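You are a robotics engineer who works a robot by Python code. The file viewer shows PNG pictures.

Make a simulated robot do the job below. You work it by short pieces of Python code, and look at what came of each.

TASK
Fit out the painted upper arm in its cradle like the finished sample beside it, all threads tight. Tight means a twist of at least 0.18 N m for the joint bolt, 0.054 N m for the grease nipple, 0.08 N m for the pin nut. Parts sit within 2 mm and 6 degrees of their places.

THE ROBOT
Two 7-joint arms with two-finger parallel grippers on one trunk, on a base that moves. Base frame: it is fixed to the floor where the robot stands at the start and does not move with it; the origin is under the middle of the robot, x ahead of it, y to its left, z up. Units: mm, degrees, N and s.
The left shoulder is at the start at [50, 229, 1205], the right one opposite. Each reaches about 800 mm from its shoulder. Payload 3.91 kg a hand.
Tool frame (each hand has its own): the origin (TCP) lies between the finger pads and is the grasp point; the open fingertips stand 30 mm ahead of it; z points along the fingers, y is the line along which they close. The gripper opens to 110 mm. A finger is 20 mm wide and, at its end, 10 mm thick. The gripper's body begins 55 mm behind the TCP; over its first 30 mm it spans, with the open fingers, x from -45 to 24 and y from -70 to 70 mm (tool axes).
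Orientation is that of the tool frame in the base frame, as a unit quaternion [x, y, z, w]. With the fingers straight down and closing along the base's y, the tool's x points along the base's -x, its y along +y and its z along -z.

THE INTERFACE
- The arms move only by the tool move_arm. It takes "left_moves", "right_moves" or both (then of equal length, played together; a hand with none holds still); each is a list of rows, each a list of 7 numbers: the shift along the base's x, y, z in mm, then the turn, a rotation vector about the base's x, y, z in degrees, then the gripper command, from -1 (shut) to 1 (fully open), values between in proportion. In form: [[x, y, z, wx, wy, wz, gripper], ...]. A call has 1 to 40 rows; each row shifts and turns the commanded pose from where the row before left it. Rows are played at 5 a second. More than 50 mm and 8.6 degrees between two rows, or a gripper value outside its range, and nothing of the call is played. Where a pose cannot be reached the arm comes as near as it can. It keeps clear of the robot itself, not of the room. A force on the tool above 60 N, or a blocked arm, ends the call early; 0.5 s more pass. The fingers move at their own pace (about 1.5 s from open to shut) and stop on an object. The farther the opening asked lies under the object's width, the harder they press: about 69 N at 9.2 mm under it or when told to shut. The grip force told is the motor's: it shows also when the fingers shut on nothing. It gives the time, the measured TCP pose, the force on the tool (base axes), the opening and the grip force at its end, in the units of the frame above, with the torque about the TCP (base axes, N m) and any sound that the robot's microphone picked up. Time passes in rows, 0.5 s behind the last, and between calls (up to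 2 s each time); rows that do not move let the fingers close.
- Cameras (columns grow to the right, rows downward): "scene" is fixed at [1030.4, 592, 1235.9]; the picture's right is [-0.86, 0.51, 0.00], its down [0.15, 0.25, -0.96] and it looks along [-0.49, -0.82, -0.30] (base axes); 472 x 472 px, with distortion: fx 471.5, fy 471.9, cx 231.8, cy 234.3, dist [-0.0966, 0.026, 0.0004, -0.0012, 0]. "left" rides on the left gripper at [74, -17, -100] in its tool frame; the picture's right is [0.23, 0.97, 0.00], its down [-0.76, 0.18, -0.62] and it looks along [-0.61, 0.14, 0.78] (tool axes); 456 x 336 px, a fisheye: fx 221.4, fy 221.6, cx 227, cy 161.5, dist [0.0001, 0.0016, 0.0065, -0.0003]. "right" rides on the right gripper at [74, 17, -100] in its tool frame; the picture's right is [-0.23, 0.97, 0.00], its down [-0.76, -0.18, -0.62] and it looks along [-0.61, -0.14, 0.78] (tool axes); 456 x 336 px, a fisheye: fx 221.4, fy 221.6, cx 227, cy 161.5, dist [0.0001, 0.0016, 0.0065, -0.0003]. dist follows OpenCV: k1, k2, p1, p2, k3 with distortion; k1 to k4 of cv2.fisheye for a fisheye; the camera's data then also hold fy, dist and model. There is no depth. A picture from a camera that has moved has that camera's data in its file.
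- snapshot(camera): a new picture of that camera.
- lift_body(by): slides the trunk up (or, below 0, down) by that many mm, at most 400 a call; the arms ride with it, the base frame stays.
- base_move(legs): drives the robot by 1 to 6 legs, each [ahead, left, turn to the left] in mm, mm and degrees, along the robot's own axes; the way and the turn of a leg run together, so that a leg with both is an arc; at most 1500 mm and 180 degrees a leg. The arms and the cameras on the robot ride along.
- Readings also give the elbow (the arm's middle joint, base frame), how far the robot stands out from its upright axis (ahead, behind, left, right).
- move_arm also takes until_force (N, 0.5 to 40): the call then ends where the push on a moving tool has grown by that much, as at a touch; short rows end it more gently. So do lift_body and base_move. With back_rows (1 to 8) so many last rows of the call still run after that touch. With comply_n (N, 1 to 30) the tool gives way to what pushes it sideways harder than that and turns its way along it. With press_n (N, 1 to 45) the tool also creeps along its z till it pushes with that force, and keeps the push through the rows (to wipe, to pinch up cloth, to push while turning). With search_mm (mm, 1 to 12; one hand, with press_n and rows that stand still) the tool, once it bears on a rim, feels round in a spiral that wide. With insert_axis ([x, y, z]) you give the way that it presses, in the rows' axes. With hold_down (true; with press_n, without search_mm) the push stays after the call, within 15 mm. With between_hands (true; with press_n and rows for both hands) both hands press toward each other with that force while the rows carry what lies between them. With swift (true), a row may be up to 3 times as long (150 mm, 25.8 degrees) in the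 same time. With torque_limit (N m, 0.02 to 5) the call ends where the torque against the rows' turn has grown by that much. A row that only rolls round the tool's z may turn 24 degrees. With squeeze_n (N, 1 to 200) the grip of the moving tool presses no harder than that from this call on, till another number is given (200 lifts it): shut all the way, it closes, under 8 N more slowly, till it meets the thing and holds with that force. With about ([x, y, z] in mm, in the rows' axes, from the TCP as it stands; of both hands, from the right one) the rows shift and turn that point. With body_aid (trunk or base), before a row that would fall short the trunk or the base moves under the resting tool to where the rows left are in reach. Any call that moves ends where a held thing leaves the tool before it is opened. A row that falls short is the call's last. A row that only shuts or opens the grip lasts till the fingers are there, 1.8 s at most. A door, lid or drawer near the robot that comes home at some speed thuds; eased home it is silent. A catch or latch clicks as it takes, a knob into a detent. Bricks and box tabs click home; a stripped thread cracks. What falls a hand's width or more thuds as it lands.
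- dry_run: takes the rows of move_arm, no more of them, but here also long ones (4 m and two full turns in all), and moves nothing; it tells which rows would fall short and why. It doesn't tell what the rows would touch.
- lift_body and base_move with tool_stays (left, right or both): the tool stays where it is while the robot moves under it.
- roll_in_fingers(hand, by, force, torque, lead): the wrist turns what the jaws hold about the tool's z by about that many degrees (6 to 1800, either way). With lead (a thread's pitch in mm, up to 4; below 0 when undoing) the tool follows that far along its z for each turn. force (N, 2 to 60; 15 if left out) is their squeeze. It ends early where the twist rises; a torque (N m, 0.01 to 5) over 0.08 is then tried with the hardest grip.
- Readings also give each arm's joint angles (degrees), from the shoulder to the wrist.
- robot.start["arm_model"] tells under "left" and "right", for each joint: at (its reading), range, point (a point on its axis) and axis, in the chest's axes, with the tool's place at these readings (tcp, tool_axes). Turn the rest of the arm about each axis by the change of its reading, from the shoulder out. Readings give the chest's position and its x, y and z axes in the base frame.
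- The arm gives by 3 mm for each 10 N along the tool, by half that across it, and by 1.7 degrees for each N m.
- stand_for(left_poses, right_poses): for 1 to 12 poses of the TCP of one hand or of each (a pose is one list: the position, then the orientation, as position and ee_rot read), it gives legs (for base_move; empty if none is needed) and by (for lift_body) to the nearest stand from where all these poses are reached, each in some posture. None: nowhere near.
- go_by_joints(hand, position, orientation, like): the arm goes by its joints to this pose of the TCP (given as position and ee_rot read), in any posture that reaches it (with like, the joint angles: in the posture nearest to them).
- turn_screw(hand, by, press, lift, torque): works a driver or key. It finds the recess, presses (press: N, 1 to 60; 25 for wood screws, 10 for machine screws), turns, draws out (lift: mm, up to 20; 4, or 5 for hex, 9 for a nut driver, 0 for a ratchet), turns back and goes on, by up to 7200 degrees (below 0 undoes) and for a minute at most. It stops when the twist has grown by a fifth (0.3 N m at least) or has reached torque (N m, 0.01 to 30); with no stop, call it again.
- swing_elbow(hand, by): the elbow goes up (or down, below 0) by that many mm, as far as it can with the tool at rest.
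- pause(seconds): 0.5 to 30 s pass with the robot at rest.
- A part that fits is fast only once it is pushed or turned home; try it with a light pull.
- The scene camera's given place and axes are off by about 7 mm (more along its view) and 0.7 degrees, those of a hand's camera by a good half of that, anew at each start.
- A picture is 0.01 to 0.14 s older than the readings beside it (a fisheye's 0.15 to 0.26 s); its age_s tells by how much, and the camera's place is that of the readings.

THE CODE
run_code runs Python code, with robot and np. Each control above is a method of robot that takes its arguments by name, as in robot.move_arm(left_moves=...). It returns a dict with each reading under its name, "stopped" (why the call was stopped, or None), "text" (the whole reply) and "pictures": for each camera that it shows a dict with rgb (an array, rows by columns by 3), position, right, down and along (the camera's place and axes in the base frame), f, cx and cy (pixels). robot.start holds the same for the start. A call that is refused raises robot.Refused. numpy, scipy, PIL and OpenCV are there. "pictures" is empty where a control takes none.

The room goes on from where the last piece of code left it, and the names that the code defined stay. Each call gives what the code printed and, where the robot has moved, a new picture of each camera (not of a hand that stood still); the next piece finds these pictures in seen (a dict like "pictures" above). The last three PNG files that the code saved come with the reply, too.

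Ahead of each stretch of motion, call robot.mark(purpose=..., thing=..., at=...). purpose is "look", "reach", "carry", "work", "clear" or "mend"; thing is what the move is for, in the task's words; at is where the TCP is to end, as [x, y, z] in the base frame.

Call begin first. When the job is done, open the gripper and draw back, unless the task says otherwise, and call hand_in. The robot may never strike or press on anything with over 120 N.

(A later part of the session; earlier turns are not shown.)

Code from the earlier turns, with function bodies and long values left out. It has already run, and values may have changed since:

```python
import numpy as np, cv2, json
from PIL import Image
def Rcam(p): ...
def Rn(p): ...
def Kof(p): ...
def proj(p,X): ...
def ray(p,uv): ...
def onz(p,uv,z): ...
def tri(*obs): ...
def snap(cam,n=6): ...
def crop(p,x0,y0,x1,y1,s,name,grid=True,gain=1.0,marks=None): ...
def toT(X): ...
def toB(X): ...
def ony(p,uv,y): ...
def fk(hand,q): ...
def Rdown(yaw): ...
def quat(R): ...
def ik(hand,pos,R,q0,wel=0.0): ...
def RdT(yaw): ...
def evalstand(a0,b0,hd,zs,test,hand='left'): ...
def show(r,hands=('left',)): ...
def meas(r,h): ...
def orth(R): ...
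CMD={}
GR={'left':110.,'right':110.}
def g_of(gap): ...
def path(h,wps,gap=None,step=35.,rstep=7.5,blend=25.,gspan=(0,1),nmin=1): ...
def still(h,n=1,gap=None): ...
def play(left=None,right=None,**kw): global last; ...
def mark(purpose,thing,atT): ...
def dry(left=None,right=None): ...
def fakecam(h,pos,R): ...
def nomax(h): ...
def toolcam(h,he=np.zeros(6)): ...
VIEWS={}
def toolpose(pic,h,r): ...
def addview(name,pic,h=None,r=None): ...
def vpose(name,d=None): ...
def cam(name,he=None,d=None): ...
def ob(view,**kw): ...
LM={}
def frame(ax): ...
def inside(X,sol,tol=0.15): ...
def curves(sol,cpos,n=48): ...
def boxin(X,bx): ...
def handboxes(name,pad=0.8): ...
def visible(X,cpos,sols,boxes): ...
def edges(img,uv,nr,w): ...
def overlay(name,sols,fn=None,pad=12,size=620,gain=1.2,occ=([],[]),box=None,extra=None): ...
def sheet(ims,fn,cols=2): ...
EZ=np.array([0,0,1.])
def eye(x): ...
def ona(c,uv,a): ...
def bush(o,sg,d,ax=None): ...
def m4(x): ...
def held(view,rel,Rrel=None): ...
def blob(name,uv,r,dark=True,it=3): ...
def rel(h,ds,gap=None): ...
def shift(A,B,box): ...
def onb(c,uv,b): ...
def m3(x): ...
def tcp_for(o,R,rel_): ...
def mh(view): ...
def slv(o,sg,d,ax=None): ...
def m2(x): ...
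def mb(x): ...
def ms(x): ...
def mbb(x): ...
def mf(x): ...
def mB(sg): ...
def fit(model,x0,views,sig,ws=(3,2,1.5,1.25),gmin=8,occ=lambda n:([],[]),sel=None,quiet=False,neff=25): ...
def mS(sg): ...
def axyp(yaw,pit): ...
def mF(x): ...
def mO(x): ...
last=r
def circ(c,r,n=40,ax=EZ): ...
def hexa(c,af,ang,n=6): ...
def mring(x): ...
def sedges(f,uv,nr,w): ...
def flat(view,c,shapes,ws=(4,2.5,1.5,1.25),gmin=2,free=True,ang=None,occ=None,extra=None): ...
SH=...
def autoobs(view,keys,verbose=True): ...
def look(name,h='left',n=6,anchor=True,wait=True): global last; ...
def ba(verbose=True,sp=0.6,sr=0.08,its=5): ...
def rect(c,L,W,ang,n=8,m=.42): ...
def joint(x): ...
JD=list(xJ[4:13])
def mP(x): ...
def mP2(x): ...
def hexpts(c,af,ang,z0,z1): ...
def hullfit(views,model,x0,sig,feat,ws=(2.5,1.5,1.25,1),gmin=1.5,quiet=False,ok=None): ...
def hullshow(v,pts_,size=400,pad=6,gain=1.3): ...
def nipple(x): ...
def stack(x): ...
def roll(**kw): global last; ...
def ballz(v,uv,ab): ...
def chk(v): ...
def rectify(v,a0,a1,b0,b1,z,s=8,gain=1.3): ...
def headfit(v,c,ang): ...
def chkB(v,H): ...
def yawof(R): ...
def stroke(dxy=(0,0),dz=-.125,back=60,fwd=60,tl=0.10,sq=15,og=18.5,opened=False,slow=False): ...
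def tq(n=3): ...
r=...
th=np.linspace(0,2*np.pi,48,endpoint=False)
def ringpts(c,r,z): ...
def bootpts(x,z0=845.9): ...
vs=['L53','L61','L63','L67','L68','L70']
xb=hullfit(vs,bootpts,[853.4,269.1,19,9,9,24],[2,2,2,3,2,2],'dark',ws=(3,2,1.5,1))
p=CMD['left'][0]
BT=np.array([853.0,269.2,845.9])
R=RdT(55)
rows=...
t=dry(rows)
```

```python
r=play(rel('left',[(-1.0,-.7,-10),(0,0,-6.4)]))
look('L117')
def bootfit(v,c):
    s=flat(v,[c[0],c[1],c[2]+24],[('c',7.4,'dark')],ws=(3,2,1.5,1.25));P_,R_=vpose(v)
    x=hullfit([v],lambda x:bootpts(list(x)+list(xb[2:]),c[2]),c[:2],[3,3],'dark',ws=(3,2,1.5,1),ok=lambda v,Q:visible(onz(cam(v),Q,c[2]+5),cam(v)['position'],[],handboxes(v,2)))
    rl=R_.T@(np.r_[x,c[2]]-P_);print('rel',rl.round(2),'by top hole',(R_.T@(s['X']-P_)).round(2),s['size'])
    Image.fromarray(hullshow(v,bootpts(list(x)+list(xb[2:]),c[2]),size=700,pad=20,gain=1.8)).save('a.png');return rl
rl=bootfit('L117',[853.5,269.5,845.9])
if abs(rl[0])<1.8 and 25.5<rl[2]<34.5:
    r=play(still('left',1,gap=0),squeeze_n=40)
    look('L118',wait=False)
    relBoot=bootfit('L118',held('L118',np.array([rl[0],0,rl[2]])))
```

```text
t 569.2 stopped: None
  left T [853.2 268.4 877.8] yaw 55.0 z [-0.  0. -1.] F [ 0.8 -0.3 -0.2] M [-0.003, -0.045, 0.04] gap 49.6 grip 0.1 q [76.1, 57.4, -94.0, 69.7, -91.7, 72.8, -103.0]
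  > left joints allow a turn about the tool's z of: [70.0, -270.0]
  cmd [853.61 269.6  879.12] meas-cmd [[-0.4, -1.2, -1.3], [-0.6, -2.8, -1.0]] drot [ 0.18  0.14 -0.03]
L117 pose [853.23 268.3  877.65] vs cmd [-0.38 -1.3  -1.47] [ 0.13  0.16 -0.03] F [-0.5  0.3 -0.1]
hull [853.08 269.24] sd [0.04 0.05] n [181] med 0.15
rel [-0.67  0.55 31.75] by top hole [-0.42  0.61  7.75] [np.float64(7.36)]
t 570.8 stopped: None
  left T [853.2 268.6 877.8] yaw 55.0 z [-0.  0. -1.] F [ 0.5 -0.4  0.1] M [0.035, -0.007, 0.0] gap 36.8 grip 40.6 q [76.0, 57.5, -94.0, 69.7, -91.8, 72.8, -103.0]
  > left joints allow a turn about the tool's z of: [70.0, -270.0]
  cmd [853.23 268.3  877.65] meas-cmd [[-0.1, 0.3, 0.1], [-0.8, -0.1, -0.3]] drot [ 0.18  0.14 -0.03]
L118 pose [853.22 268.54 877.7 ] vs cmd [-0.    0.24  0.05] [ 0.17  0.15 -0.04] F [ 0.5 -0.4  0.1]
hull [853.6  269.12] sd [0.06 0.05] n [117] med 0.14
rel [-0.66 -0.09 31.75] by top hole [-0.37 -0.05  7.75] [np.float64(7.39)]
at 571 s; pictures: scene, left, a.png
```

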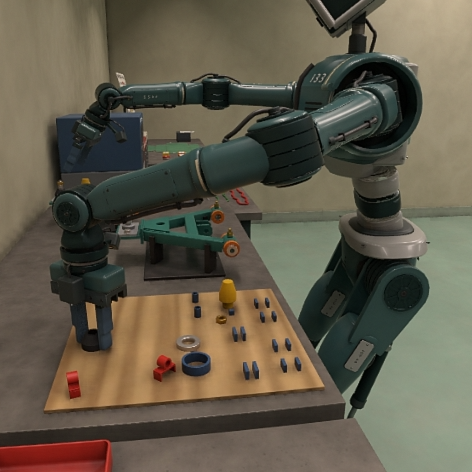

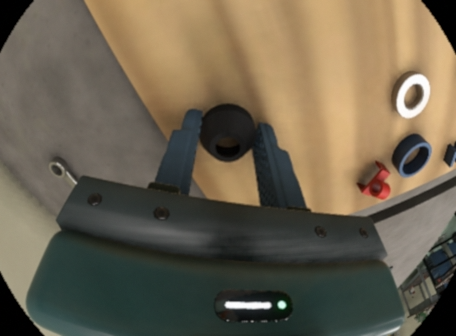

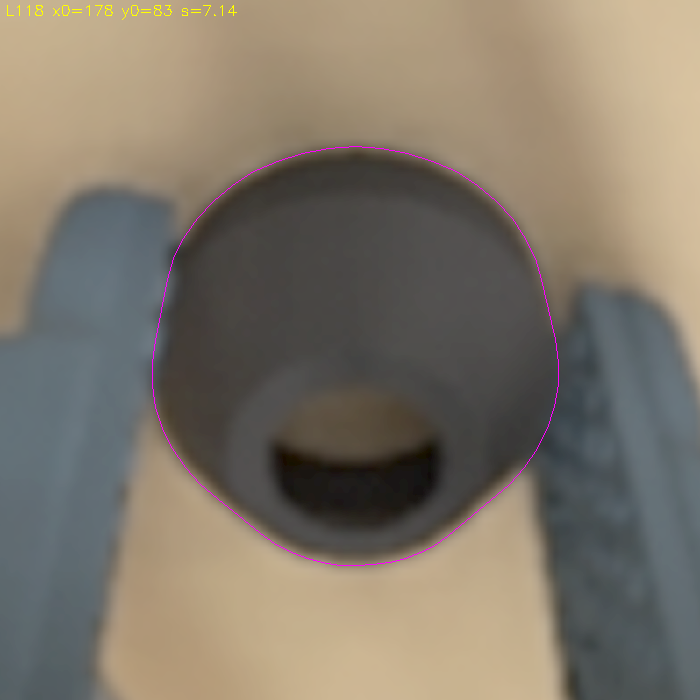

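```python
relBoot=np.array([-.55,-.05,31.75]);R=RdT(36.5);JC=np.array([818.2,-128.4,918.1])
tp=tcp_for(JC,R,relBoot);print(tp)
p=CMD['left'][0]
rows=path('left',[(p+[0,0,28],None),((826,-50,1014),R),((tp[0],tp[1],1018),R),((tp[0],tp[1],1008),R)],step=33,blend=16)
t=dry(rows)
if 'every row' in t:
    mark('carry','boot onto the pin of the ball joint',tp)
    play(rows)
    look('L119')
    rl=bootfit('L119',held('L119',relBoot))
    b=flat('L119',LM['bumphole'],SH['bumphole']);print('bumphole',b['X'] if b else None)
    def bootsol(v): 
        c=held(v,relBoot);return (c,-vpose(v)[1][:,2],[(0,19.5),(11,19.5),(24,12)],[])
    x=fit(lambda x:joint(list(x)+JD),[818.2,-128.5,918.1,90],['L119'],[3,3,.3,.5],occ=lambda n:([bootsol(n)],[]))
    overlay('L119',joint(list(x)+JD),'a.png',size=800,pad=20,occ=([bootsol('L119')],[]))
    print('boot axis',held('L119',relBoot))
```

```text
[ 817.73 -128.69  949.85]
15 rows; every row is in reach
t 574.2 stopped: None
  left T [ 819.2 -129.1 1011.8] yaw 36.8 z [ 0. -0. -1.] F [0.3 0.7 0. ] M [-0.008, 0.019, -0.01] gap 36.8 grip 40.4 q [89.3, 12.5, -89.6, 68.6, -90.7, 90.0, -78.0]
  > left joints allow a turn about the tool's z of: [90.0, -250.0]
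  cmd [ 817.73 -128.69 1008.  ] meas-cmd [[1.5, -0.5, 3.8], [0.2, 0.8, 2.1]] drot [-0.04 -0.16  0.29]
L119 pose [ 818.72 -128.21 1011.21] vs cmd [0.99 0.47 3.21] [-0.02 -0.01  0.16] F [ 0.  -0.1  0.1]
hull [ 819.26 -127.86] sd [0.05 0.06] n [117] med 0.14
rel [-0.65 -0.03 31.75] by top hole [-0.41 -0.07  7.75] [np.float64(7.39)]
bumphole [ 744.05 -127.35  926.24]
fit [ 818.19 -128.61  918.03   90.  ] sd [0.13 0.15 0.29 0.3 ] n {'L119': 131} med px 0.37
boot axis [ 819.19 -127.94  979.46]
at 575 s; pictures: scene, left, a.png
```

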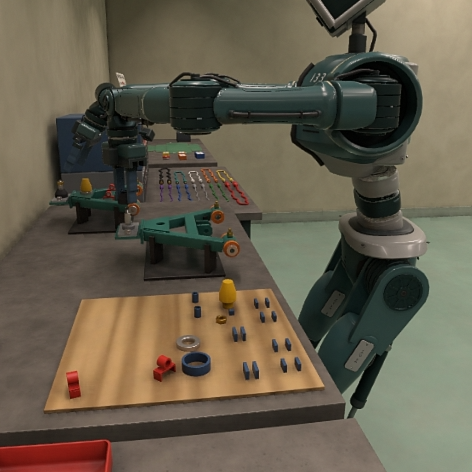

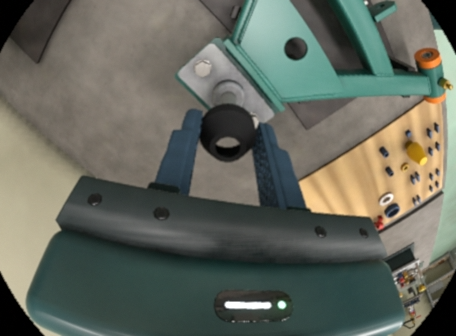

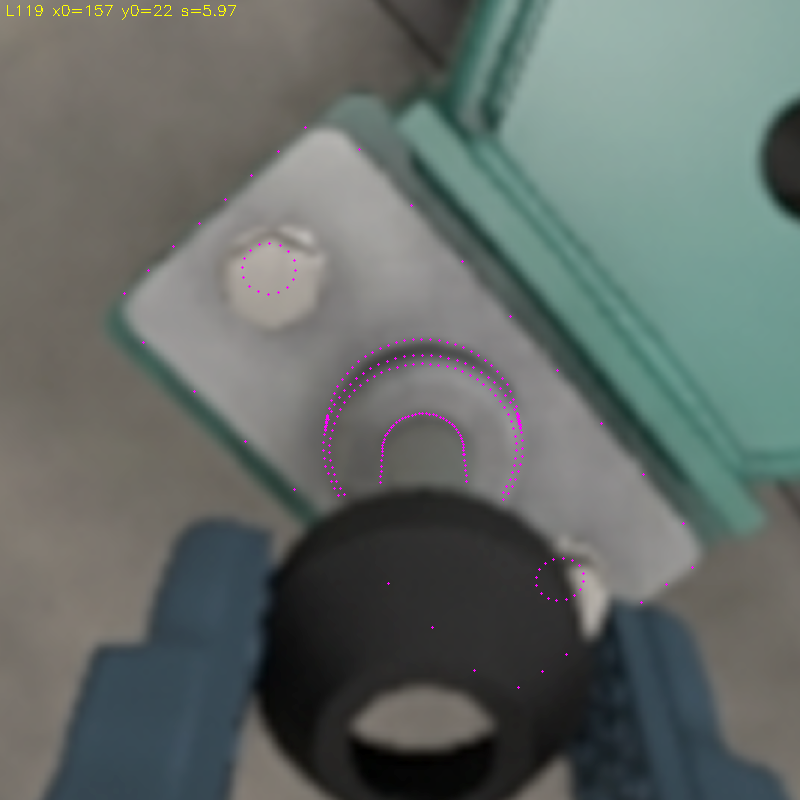

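```python
r=play(rel('left',[(-.9,-.6,-8)]+[(0,0,-8)]*4+[(0,0,-4)]),until_force=4)
look('L120')
x=fit(lambda x:joint(list(x)+JD),[818.2,-128.5,918.1,90],['L120'],[3,3,.3,.5],occ=lambda n:([bootsol(n)],[]))
overlay('L120',joint(list(x)+JD),'a.png',size=800,pad=20,occ=([bootsol('L120')],[]),gain=1.6)
print('boot axis',held('L120',relBoot))
s=flat('L120',[818.2,-128.5,969.7],[('c',4.5,'bright')],ws=(2.5,1.5,1.25));print('pin top',s['X'],s['size'],s['err'],s['frac'])
```

```text
t 577.0 stopped: None
  left T [ 815.9 -128.8  966.2] yaw 36.8 z [ 0. -0. -1.] F [-0.2 -0.7  0. ] M [-0.03, 0.02, 0.0] gap 36.8 grip 39.8 q [85.2, 12.5, -91.7, 68.6, -93.4, 85.8, -77.8]
  > left joints allow a turn about the tool's z of: [90.0, -250.0]
  cmd [ 817.82 -128.81  967.21] meas-cmd [[-1.9, 0.1, -1.0], [-2.1, 1.6, -2.8]] drot [-0.04 -0.16  0.29]
L120 pose [ 816.27 -127.84  965.71] vs cmd [-1.55  0.97 -1.5 ] [-0.01 -0.06  0.16] F [ 0.1  0.7 -0.3]
fit [ 818.2  -127.68  917.97   89.88] sd [0.11 0.11 0.22 0.22] n {'L120': 74} med px 0.23
boot axis [ 816.77 -127.56  933.96]
pin top [ 817.75 -128.48  969.7 ] [np.float64(3.8)] 0.1270241858022357 0.65
at 578 s; pictures: scene, left, a.png
```

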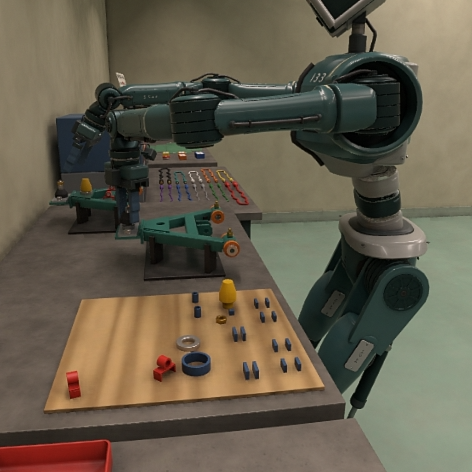

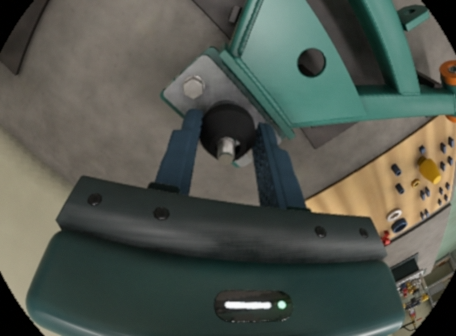

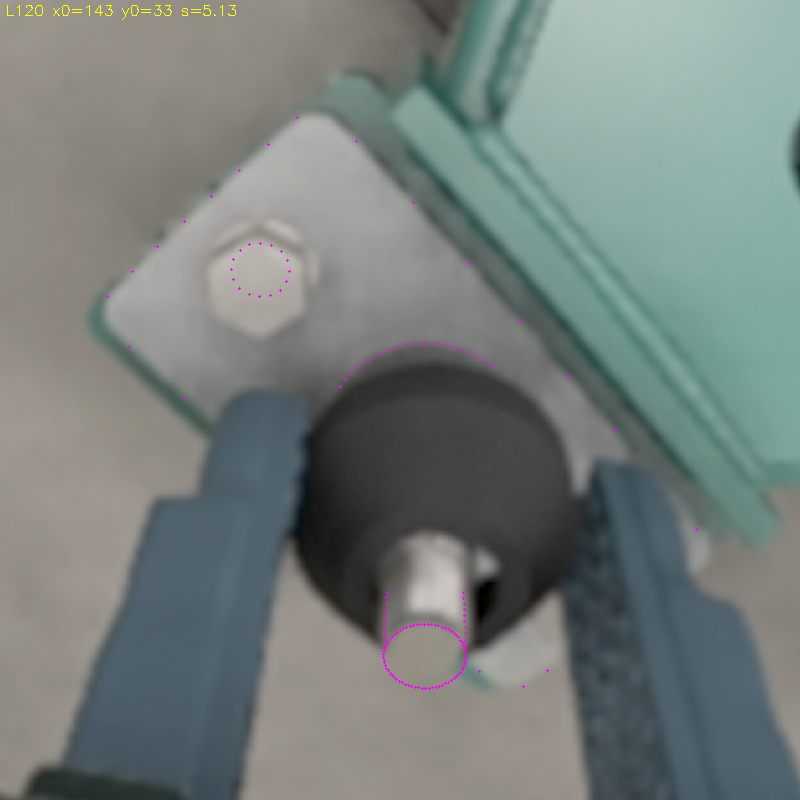

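```python
r=play(rel('left',[(1.3,-.3,-2)]+[(0,0,-2.5)]*6),until_force=5)
print([l for l in r['text'].split('\n') if any(k in l for k in('heard','sound'))])
look('L121')
x=fit(lambda x:joint(list(x)+JD),[818.2,-128.2,918.1,90],['L121'],[3,3,.3,.5],occ=lambda n:([bootsol(n)],[]))
overlay('L121',joint(list(x)+JD),'a.png',size=800,pad=20,occ=([bootsol('L121')],[]),gain=1.6)
print('boot axis',held('L121',relBoot))
```

```text
t 579.4 stopped: stopped in row 7 (left hand): the force on the tool changed by as much as was asked; the commanded pose now lies on the row's line, as far along as the tool got
  left T [ 816.4 -130.   956.5] yaw 36.7 z [ 0.  0. -1.] F [-0.3 -0.4 -1.8] M [0.019, 0.008, -0.01] gap 36.8 grip 40.6 q [84.4, 12.0, -92.0, 67.7, -93.8, 84.9, -78.1]
  > left joints allow a turn about the tool's z of: [90.0, -250.0]
  > stopped in row 7 (left hand): the force on the tool changed by as much as was asked; the commanded pose now lies on the row's line, as far along as the tool got
  cmd [ 817.57 -128.14  948.71] meas-cmd [[-1.1, -1.8, 7.8], [-1.1, -1.2, 7.2]] drot [ 0.   -0.    0.18]
  re-anchored [ 816.43 -129.64  956.21]
[]
L121 pose [ 817.2  -128.87  956.56] vs cmd [0.77 0.77 0.35] [0.02 0.12 0.19] F [-2.   0.5 -0.3]
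fit [ 817.84 -127.91  917.9    89.83] sd [0.12 0.14 0.24 0.27] n {'L121': 90} med px 0.28
boot axis [ 817.61 -128.57  924.81]
at 580 s; pictures: scene, left, a.png
```

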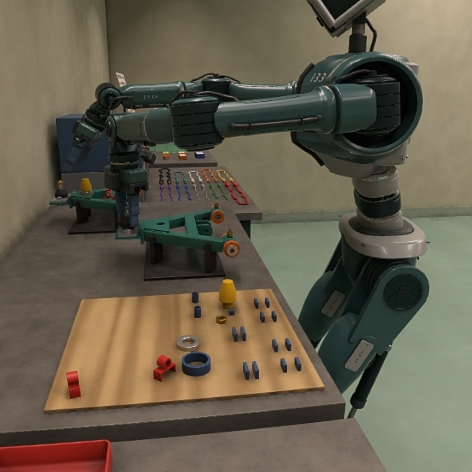

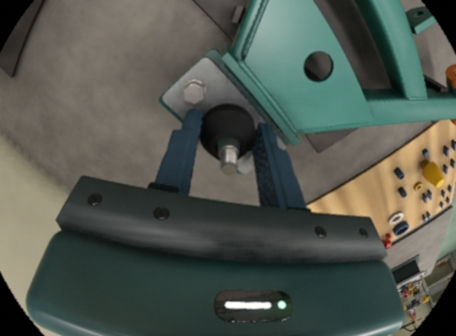

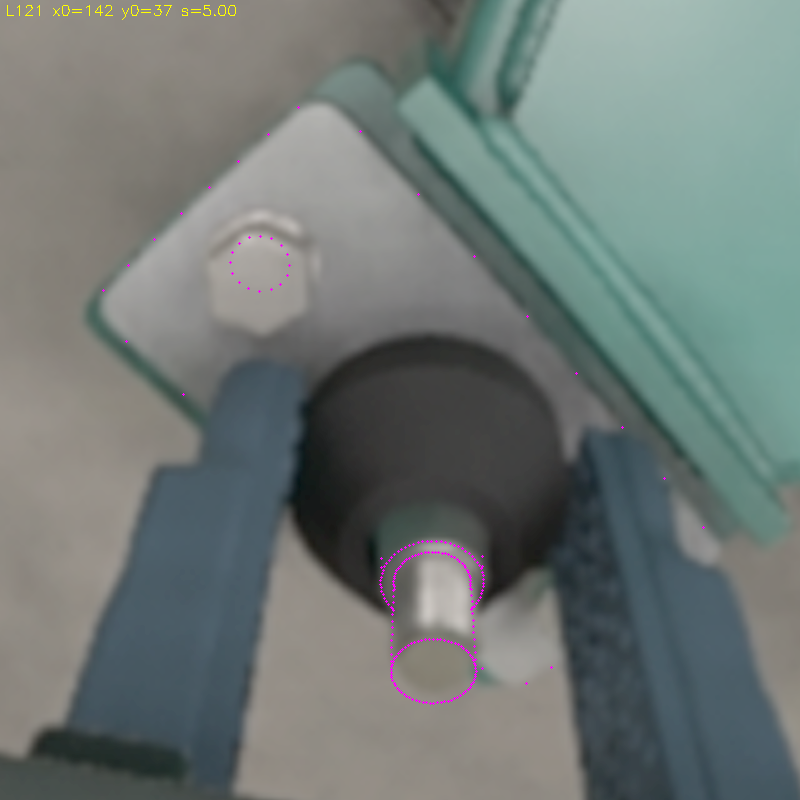

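```python
mark('work','press the boot home on the collar',[817.6,-128.5,949.9])
r=play(rel('left',[(.4,.4,-1.5)]+[(0,0,-1.5)]*9),until_force=25)
print([l for l in r['text'].split('\n') if any(k in l for k in('heard','sound'))])
look('L122')
rl=bootfit('L122',held('L122',relBoot))
x=fit(lambda x:joint(list(x)+JD),[818.2,-128.2,918.1,90],['L122'],[3,3,.3,.5],occ=lambda n:([bootsol(n)],[]))
overlay('L122',joint(list(x)+JD),'a.png',size=800,pad=20,occ=([bootsol('L122')],[]),gain=1.6)
print('boot axis',held('L122',relBoot))
```

```text
t 582.1 stopped: None
  left T [ 816.8 -129.5  949.4] yaw 36.7 z [ 0.  0. -1.] F [-1.2  5.1 16.6] M [0.201, 0.169, 0.03] gap 36.8 grip 40.3 q [83.7, 11.6, -92.4, 66.9, -94.3, 84.4, -78.4]
  > left joints allow a turn about the tool's z of: [90.0, -250.0]
  > heard: snap
  cmd [ 817.6  -128.47  941.56] meas-cmd [[-0.8, -1.0, 7.8], [-1.0, -1.5, 8.9]] drot [ 0.06 -0.1   0.18]
['heard: snap']
L122 pose [ 817.55 -129.15  950.78] vs cmd [-0.06 -0.68  9.22] [ 0.14 -0.14  0.24] F [-2.7  5.2 16.3]
hull [ 818.22 -128.63] sd [0.05 0.06] n [94] med 0.11
Traceback (most recent call last):
  File "code166", line 5, in <module>
    rl=bootfit('L122',held('L122',relBoot))
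  File "code162", line 6, in bootfit
    rl=R_.T@(np.r_[x,c[2]]-P_);print('rel',rl.round(2),'by top hole',(R_.T@(s['X']-P_)).round(2),s['size'])
                                                                            ~^^^^^
TypeError: 'NoneType' object is not subscriptable
at 583 s; pictures: scene, left
```

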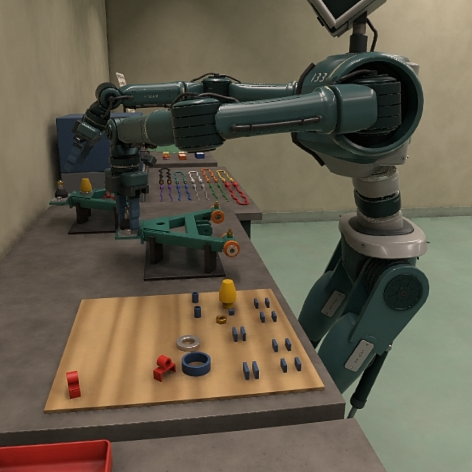

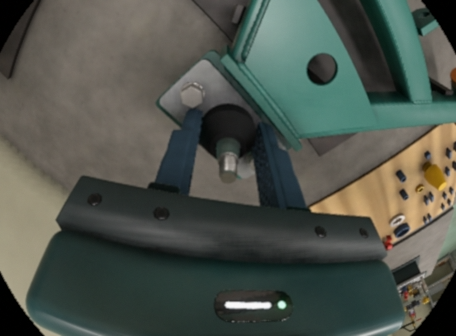

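```python
CMD['left'][0]=np.array([817.6,-128.47,941.56])
mark('work','check the boot with a light pull',[817.6,-128.5,951])
r=play(rel('left',[(0,0,4),(0,0,4),(0,0,2.5),(0,0,2)]))
look('L123',anchor=False)
print(shift(VIEWS['L122']['pic'],VIEWS['L123']['pic'],(175,70,215,105)),shift(VIEWS['L122']['pic'],VIEWS['L123']['pic'],(210,100,250,130)))
crop(VIEWS['L123']['pic'],160,60,300,200,6,'a.png',gain=1.6)
```

```text
t 583.6 stopped: None
  left T [ 816.8 -129.5  949.4] yaw 36.7 z [ 0.  0. -1.] F [-0.2  1.6 -6.1] M [-0.016, -0.093, 0.01] gap 36.8 grip 40.4 q [83.9, 12.0, -92.4, 67.6, -94.2, 84.5, -78.0]
  > left joints allow a turn about the tool's z of: [90.0, -250.0]
  cmd [ 817.6  -128.47  954.06] meas-cmd [[-0.8, -1.0, -4.7], [0.1, -0.9, -4.3]] drot [ 0.01  0.09 -0.06]
L123 pose [ 817.35 -130.28  954.93] vs cmd [-0.25 -1.81  0.87] [-0.22  0.07 -0.12] F [ 0.   1.7 -1. ]
[0.08 0.01] [0.03 0.04]
at 584 s; pictures: scene, left, a.png
```

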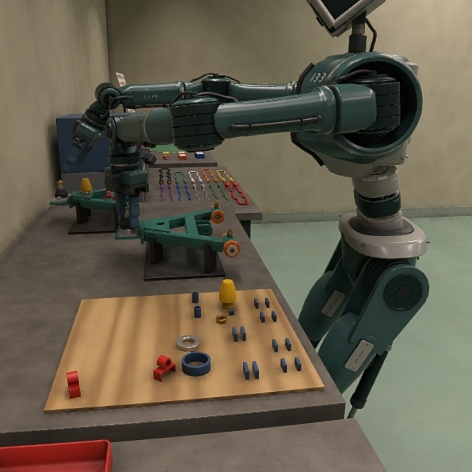

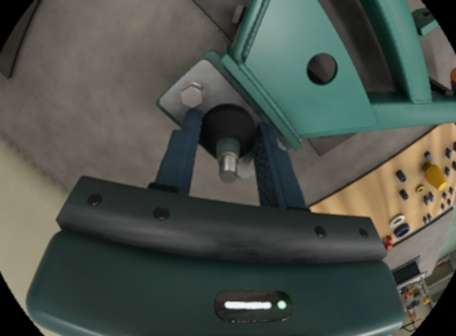

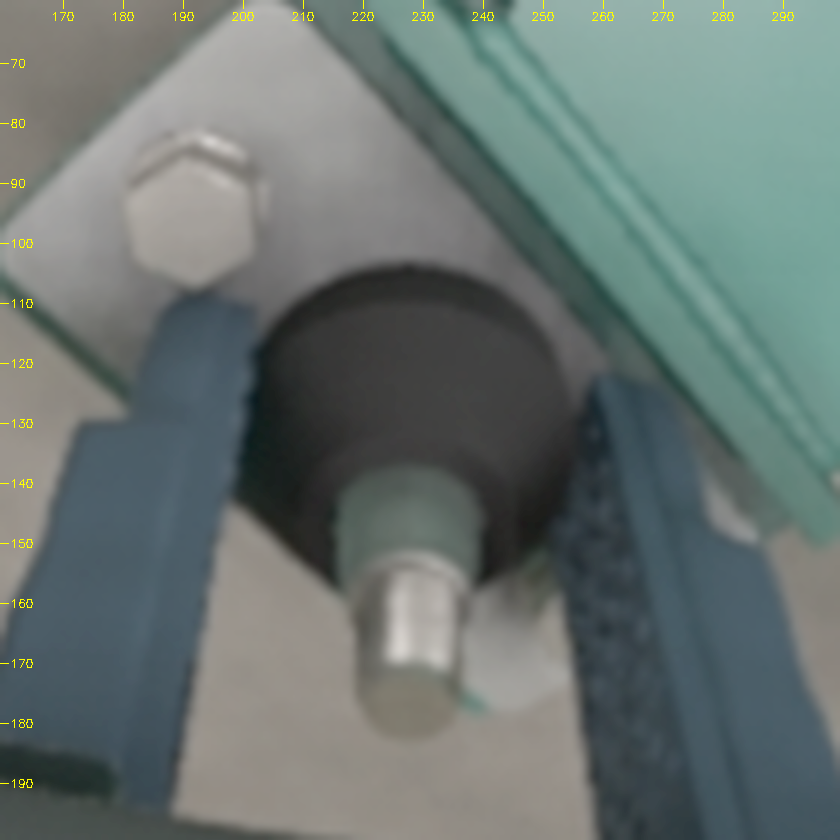

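```python
print(last['text'])
look('L124',anchor=False)
print(last['text'][:400])
print(shift(VIEWS['L122']['pic'],VIEWS['L124']['pic'],(175,70,215,105)),shift(VIEWS['L122']['pic'],VIEWS['L124']['pic'],(210,100,250,130)))
crop(VIEWS['L124']['pic'],160,60,300,200,6,'a.png',gain=1.6)
```

```text
time_s: 584.1
left_position: [707.5, -429.3, 955.3]
left_ee_rot: [-0.126, 0.992, -0.001, 0.0]
left_wrist_force: [0.7, 1.6, -1.0]
left_mean force: [0.58, 1.72, -5.08]
left_ft_torque: [-0.01, 0.01, 0.01]
left_finger_gap: 36.8
left_finger_force: 39.6
left_joint angles: [84.1, 11.9, -92.2, 67.6, -94.1, 84.6, -78.1]
left_elbow: [675.7, -133.0, 1174.6]
right_position: [745.8, -725.7, 1046.9]
right_ee_rot: [0.251, 0.933, -0.068, 0.25]
right_wrist_force: [-0.2, 0.0, 0.9]
right_mean force: [-0.28, 0.05, -0.07]
right_ft_torque: [-0.03, 0.01, -0.03]
right_finger_gap: 110.1
right_finger_force: 0.0
right_joint angles: [92.5, 17.9, -95.4, 42.8, -98.2, 61.3, -153.1]
right_elbow: [368.7, -623.3, 1219.2]
trunk travel left (down, up): [-425.0, 78.0]
robot x, y, heading: [223.8, -180.0, -31.3]
stands out: [752.0, 295.0, 337.0, 368.0]
chest position: [227.1, -180.0, 1206.3]
chest axes: [[0.853, -0.522, 0.0003], [0.522, 0.853, -0.0001], [-0.0002, 0.0003, 1.0]]
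heard: pop
L124 pose [ 817.65 -130.18  955.32] vs cmd [ 0.05 -1.71  1.26] [-0.24  0.11 -0.16] F [-1.3  1.1  1.1]
time_s: 584.6
left_position: [707.6, -429.4, 955.3]
left_ee_rot: [-0.125, 0.992, -0.001, 0.0]
left_wrist_force: [-0.8, 1.5, 1.1]
left_mean force: [-0.34, 1.18, -0.48]
left_ft_torque: [0.0, 0.04, 0.01]
left_finger_gap: 36.8
left_finger_force: 40.5
left_joint angles: [84.2, 12.0, -92.1, 67.6, -94.0, 84.7, -78.2]
left_elbow: [675.7, -133.0, 1174.6]
right_position: [745.8, -725.1, 1046.0]
right_ee_rot
[ 0.58 -0.57] [ 0.02 -0.08]
at 585 s; pictures: scene, a.png
```

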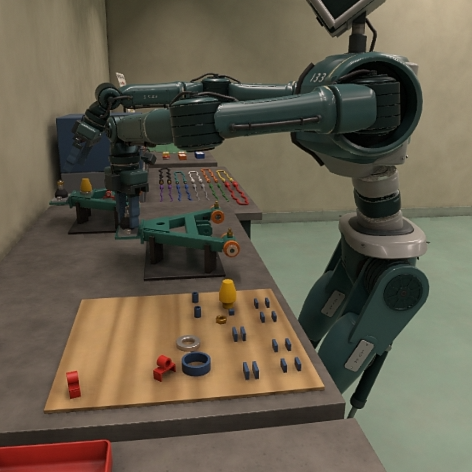

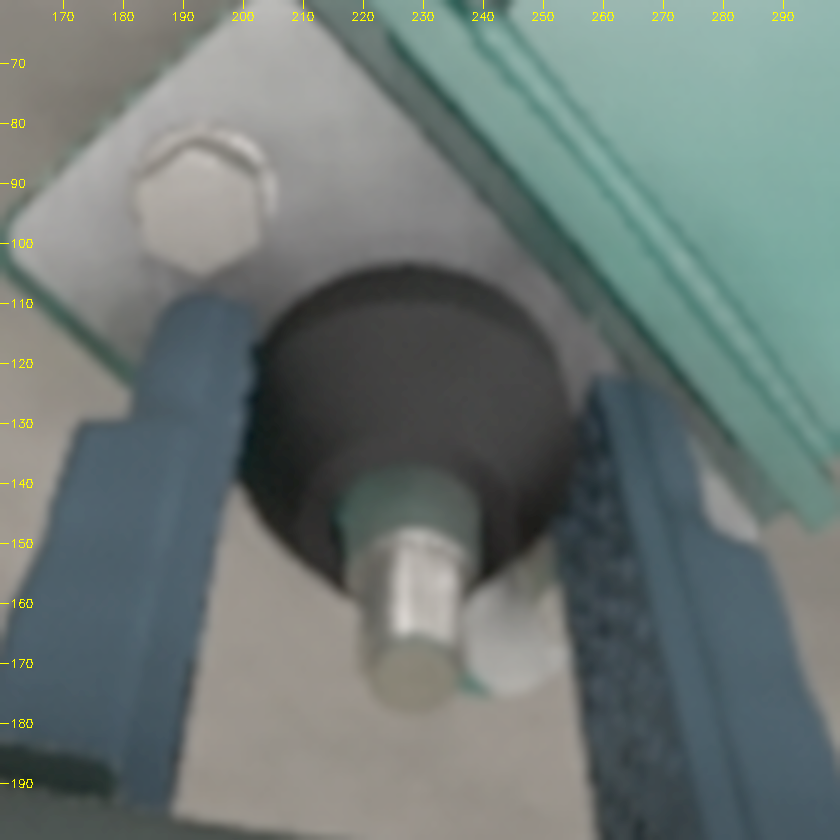

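```python
look('L124',anchor=True,wait=False)
mark('work','lift the boot clear and press it home again',[817.6,-128.5,949.9])
r=play(rel('left',[(0,.6,4),(0,.5,4.5)]))
look('L125')
x=fit(lambda x:joint(list(x)+JD),[818.2,-128.2,918.1,90],['L125'],[3,3,.3,.5],occ=lambda n:([bootsol(n)],[]))
d=np.array(x[:3])-held('L125',relBoot);print('boot axis',held('L125',relBoot),d)
overlay('L125',joint(list(x)+JD),'a.png',size=700,pad=20,occ=([bootsol('L125')],[]),gain=1.6)
```

```text
L124 pose [ 817.65 -130.18  955.32] vs cmd [ 0.05 -1.71  1.26] [-0.24  0.11 -0.16] F [-1.3  1.1  1.1]
t 585.5 stopped: None
  left T [ 816.3 -130.8  964.1] yaw 36.6 z [ 0. -0. -1.] F [-0.5 -0.   0.1] M [-0.008, 0.019, 0.03] gap 36.8 grip 40.3 q [84.9, 12.2, -91.8, 68.3, -93.6, 85.5, -77.8]
  > left joints allow a turn about the tool's z of: [90.0, -250.0]
  cmd [ 817.65 -129.08  963.82] meas-cmd [[-1.3, -1.7, 0.3], [-1.8, -1.9, -0.5]] drot [-0.   -0.03 -0.01]
L125 pose [ 816.94 -130.45  963.37] vs cmd [-0.72 -1.37 -0.45] [0.04 0.02 0.04] F [-0.6 -0.  -0.5]
fit [ 818.11 -129.04  918.22   89.92] sd [0.1  0.11 0.22 0.19] n {'L125': 53} med px 0.25
boot axis [ 817.41 -130.19  931.62] [  0.7    1.15 -13.4 ]
at 586 s; pictures: scene, left, a.png
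```

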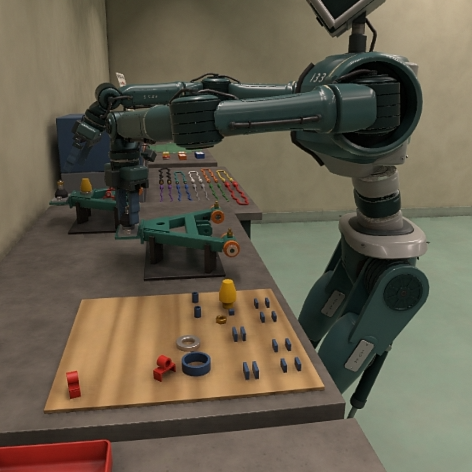

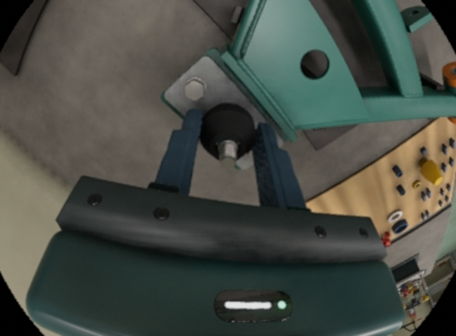

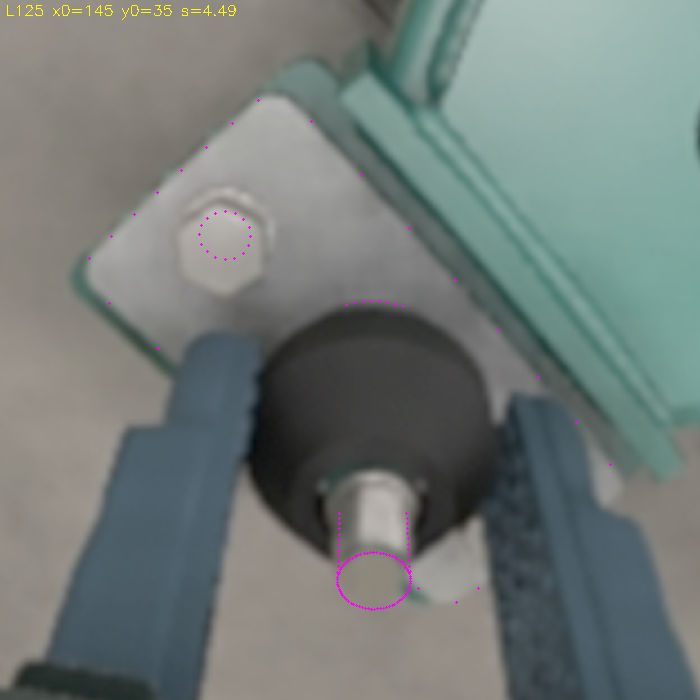

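```python
def heard(r): return [l for l in r['text'].split('\n') if any(k in l for k in('heard','sound'))]
r=play(rel('left',[(.6,.9,-2),(0,0,-2.5),(0,0,-2.5)]+[(0,0,-1.5)]*10),until_force=24)
print(heard(r));Fz=r['left_wrist_force'][2]
if any('snap' in l for l in heard(r)) and not r['stopped']:
    up=(Fz+2.3)/1.81
    mark('work','check the boot with a light pull',[817.6,-128.5,950.5])
    r=play(rel('left',[(0,0,up*.4),(0,0,up*.35),(0,0,up*.25),(0,0,0),(0,0,0)]))
    print(heard(r),r.get('left_mean force'))
    look('L126',anchor=False,wait=False)
    print(shift(VIEWS['L122']['pic'],VIEWS['L126']['pic'],(175,70,215,105)),shift(VIEWS['L122']['pic'],VIEWS['L126']['pic'],(215,145,240,185)))
    crop(VIEWS['L126']['pic'],160,60,300,200,6,'a.png',gain=1.6)
```

```text
t 588.8 stopped: None
  left T [ 817.9 -129.4  950.5] yaw 36.7 z [ 0. -0. -1.] F [-1.6 -0.1 18.5] M [0.199, 0.2, 0.01] gap 36.8 grip 40.1 q [83.7, 12.0, -92.3, 67.2, -94.3, 84.3, -78.4]
  > left joints allow a turn about the tool's z of: [90.0, -250.0]
  > heard: snap
  cmd [ 817.54 -129.55  941.37] meas-cmd [[0.4, 0.2, 9.1], [0.6, 1.8, 9.6]] drot [ 0.05 -0.13  0.1 ]
['heard: snap']
t 589.9 stopped: None
  left T [ 817.9 -129.4  950.5] yaw 36.7 z [ 0. -0. -1.] F [ 0.9 -3.  -1.6] M [0.002, -0.032, 0.08] gap 36.8 grip 40.3 q [83.8, 12.2, -92.3, 67.8, -94.2, 84.3, -78.1]
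  > left joints allow a turn about the tool's z of: [90.0, -250.0]
  cmd [ 817.54 -129.55  952.86] meas-cmd [[0.4, 0.2, -2.4], [-0.6, -0.2, -1.7]] drot [-0.   -0.03  0.1 ]
[] [-0.53, -3.03, -1.94]
L126 pose [ 817.33 -128.99  950.55] vs cmd [-0.21  0.56 -2.31] [0.02 0.01 0.13] F [ 0.9 -3.  -1.6]
[0.12 0.04] [0.06 0.07]
at 590 s; pictures: scene, left, a.png
```

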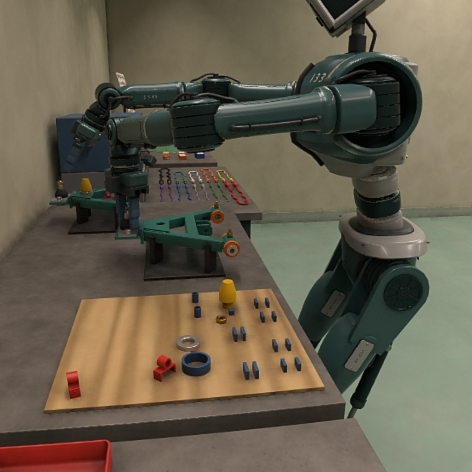

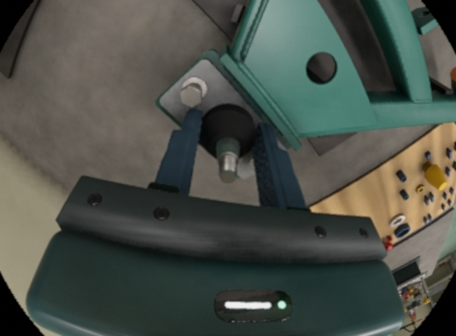

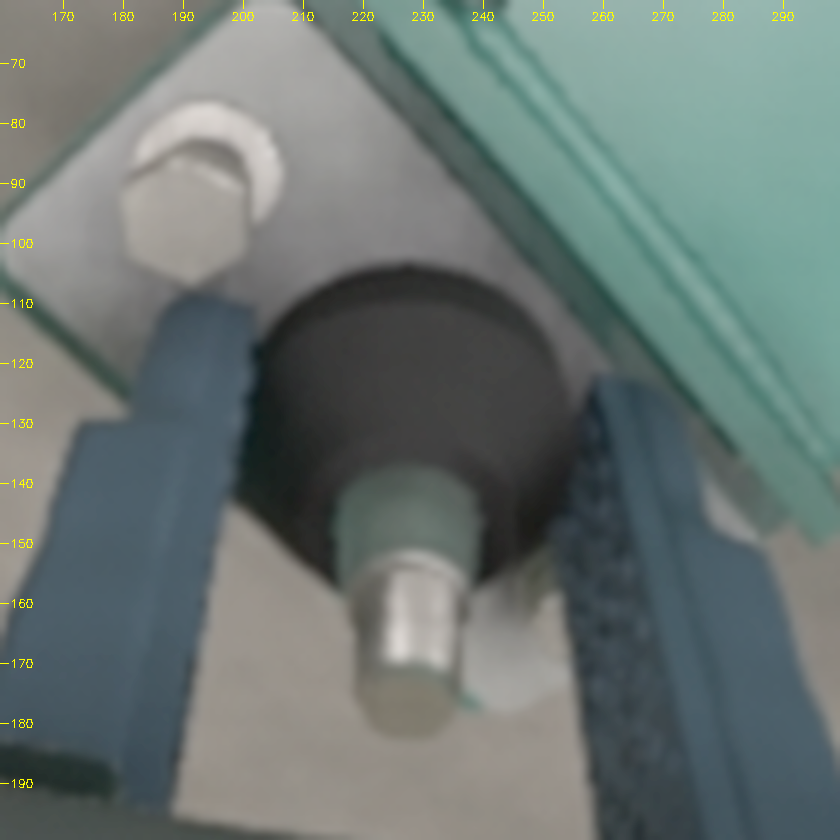

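```python
ims=[]
for v in ['L111','L113','L115','L119','L120','L121','L122','L123','L124','L125','L126']:
    ims.append(overlay(v,[circ((817.9,-163.6,919.7),8,16)],size=330,pad=8,gain=1.1))
p=snap('left',6);addview('L126b',p,'left',last);VIEWS['L126b']['gap']=36.8;ims.append(overlay('L126b',[circ((817.9,-163.6,919.7),8,16)],size=330,pad=8,gain=1.1))
sheet(ims,'a.png',4)
```

```text
at 590 s; pictures: a.png
```

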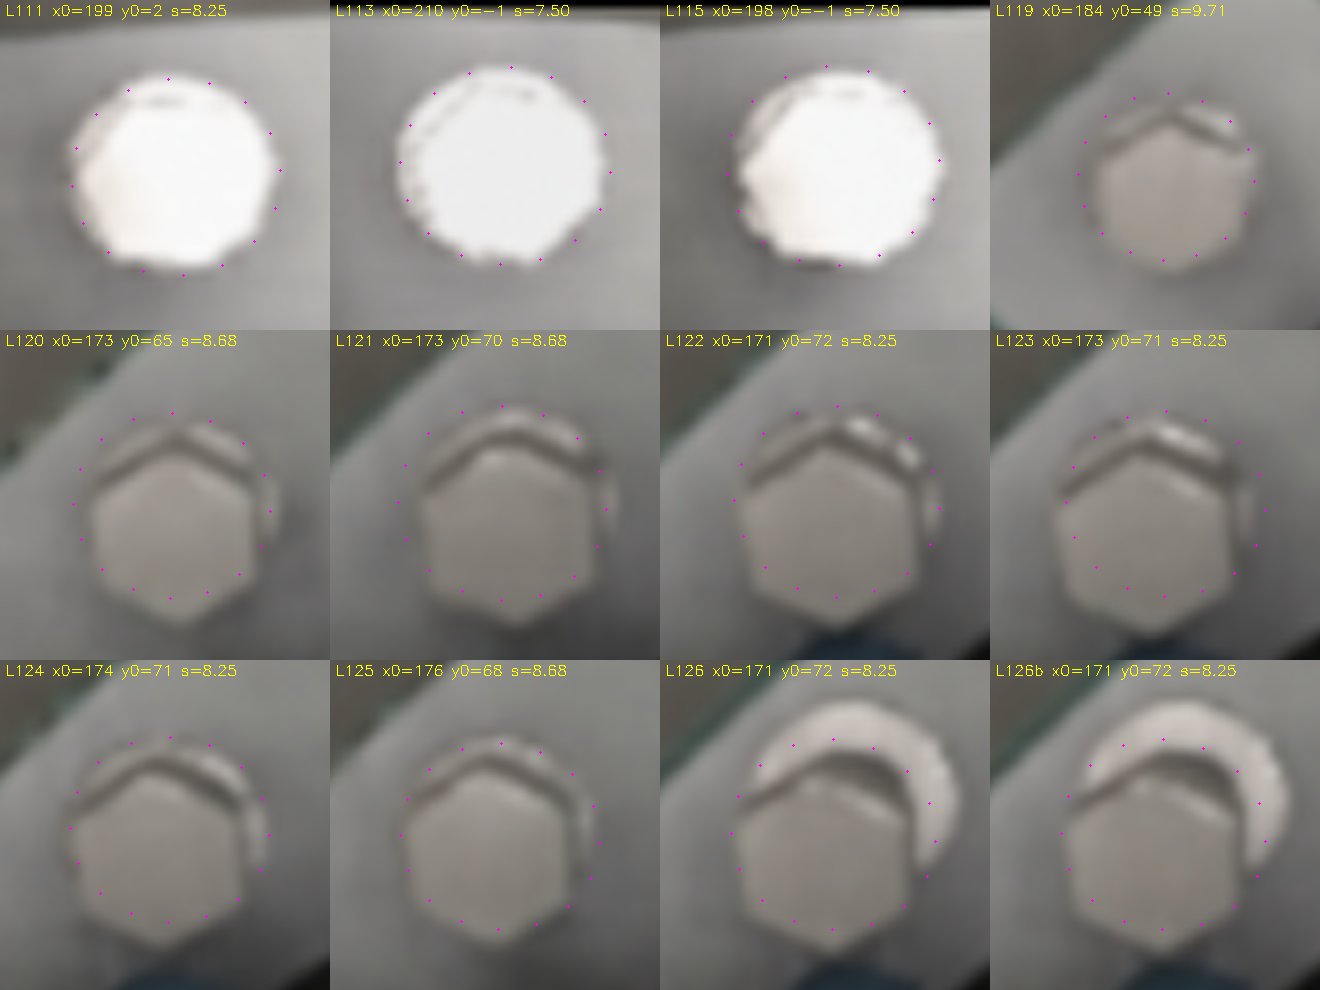

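```python
p=CMD['left'][0]
mark('clear','boot',p+[0,0,14])
r=play(still('left',1,gap=41)+rel('left',[(0,.5,4),(0,0,10)],gap=41))
print(heard(r))
look('L127')
crop(VIEWS['L127']['pic'],160,55,300,200,6,'a.png',gain=1.4)
p=snap('scene',10);addview('S127',p);crop(p,108,205,150,245,18,'b.png',gain=1.3)
```

```text
t 591.2 stopped: None
  left T [ 817.3 -125.9  964.7] yaw 36.7 z [ 0. -0. -1.] F [ 0.4  0.5 -0.3] M [-0.026, 0.011, 0.03] gap 40.6 grip 0.0 q [85.1, 12.8, -91.6, 68.8, -93.5, 85.7, -77.8]
  > left joints allow a turn about the tool's z of: [90.0, -250.0]
  cmd [ 817.54 -129.05  966.86] meas-cmd [[-0.3, 3.1, -2.2], [-0.6, 1.6, -0.7]] drot [-0.   -0.03  0.1 ]
[]
L127 pose [ 817.02 -126.44  966.25] vs cmd [-0.52  2.61 -0.61] [ 0.01 -0.07  0.14] F [-0.1  0.8 -0.4]
at 592 s; pictures: scene, left, a.png, b.png
```

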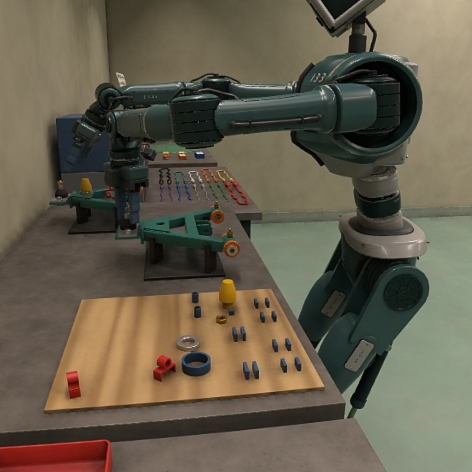

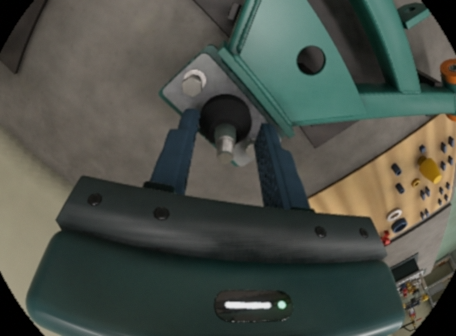

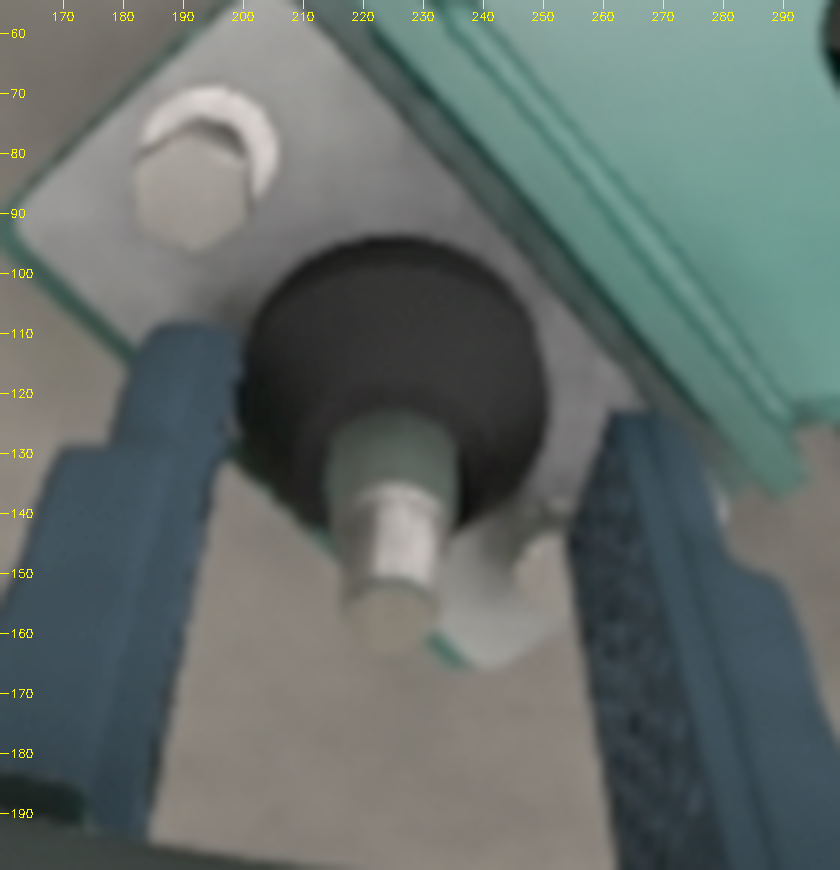

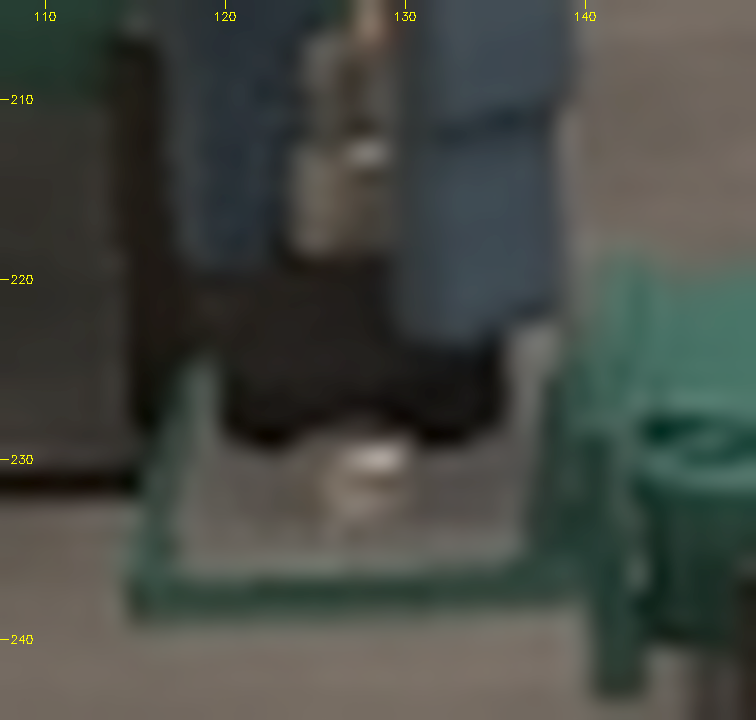

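```python
def wfit(v,c0=(815,-164.5),zh=924.9):
    C=cam(v)
    h=flat(v,[817.9,-163.6,zh],[('h',12.8,'bright')],ang=17.3,ws=(2.5,1.5,1.25))
    hc=h['X'] if h else np.array([817.9,-163.6,zh])
    occ=[(np.array([hc[0],hc[1],0]),EZ,[(919.8,7.9),(925,7.9)],[])]
    s=flat(v,[c0[0],c0[1],919.7],[('c',7.9,'bright')],ws=(3,2,1.5,1.25),occ=occ,free=False)
    print(v,'head',hc.round(2),h and round(h['ang'],1),h and h['size'],'washer',s['X'].round(2),round(s['err'],2),s['frac'],'offset',(s['X']-hc)[:2].round(2))
    return overlay(v,s['mod']+[circ(s['X'],4.2)]+(h['mod'] if h else []),size=450,pad=6,gain=1.1)
ims=[wfit('L126'),wfit('L127')]
last=robot.pause(seconds=3);print(heard(last))
look('L128',wait=False,anchor=False)
ims.append(wfit('L128'))
sheet(ims,'a.png',3)
print(shift(VIEWS['L127']['pic'],VIEWS['L128']['pic'],(185,66,208,84)))
sheet([overlay(v,[circ((818.3,-93.6,919.7),8,16)],size=400,pad=10,gain=1.2) for v in ['L119','L120','L121','L122','L125','L126','L127','L128']],'b.png',4)
```

```text
L126 head [ 818.17 -163.31  924.9 ] 20.4 [np.float64(12.57)] washer [ 814.8  -164.54  919.7 ] 0.15 0.575 offset [-3.37 -1.23]
L127 head [ 818.52 -162.42  924.9 ] 19.5 [np.float64(12.35)] washer [ 815.31 -163.81  919.7 ] 0.06 0.6 offset [-3.2  -1.39]
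[]
L128 pose [ 816.96 -126.47  966.18] vs cmd [-0.06 -0.03 -0.07] [ 0.01 -0.07  0.13] F [ 0.2 -0.   1.5]
L128 head [ 818.62 -162.42  924.9 ] 20.9 [np.float64(12.16)] washer [ 815.23 -163.79  919.7 ] 0.07 0.575 offset [-3.38 -1.37]
[0.1  0.09]
at 595 s; pictures: scene, a.png, b.png
```

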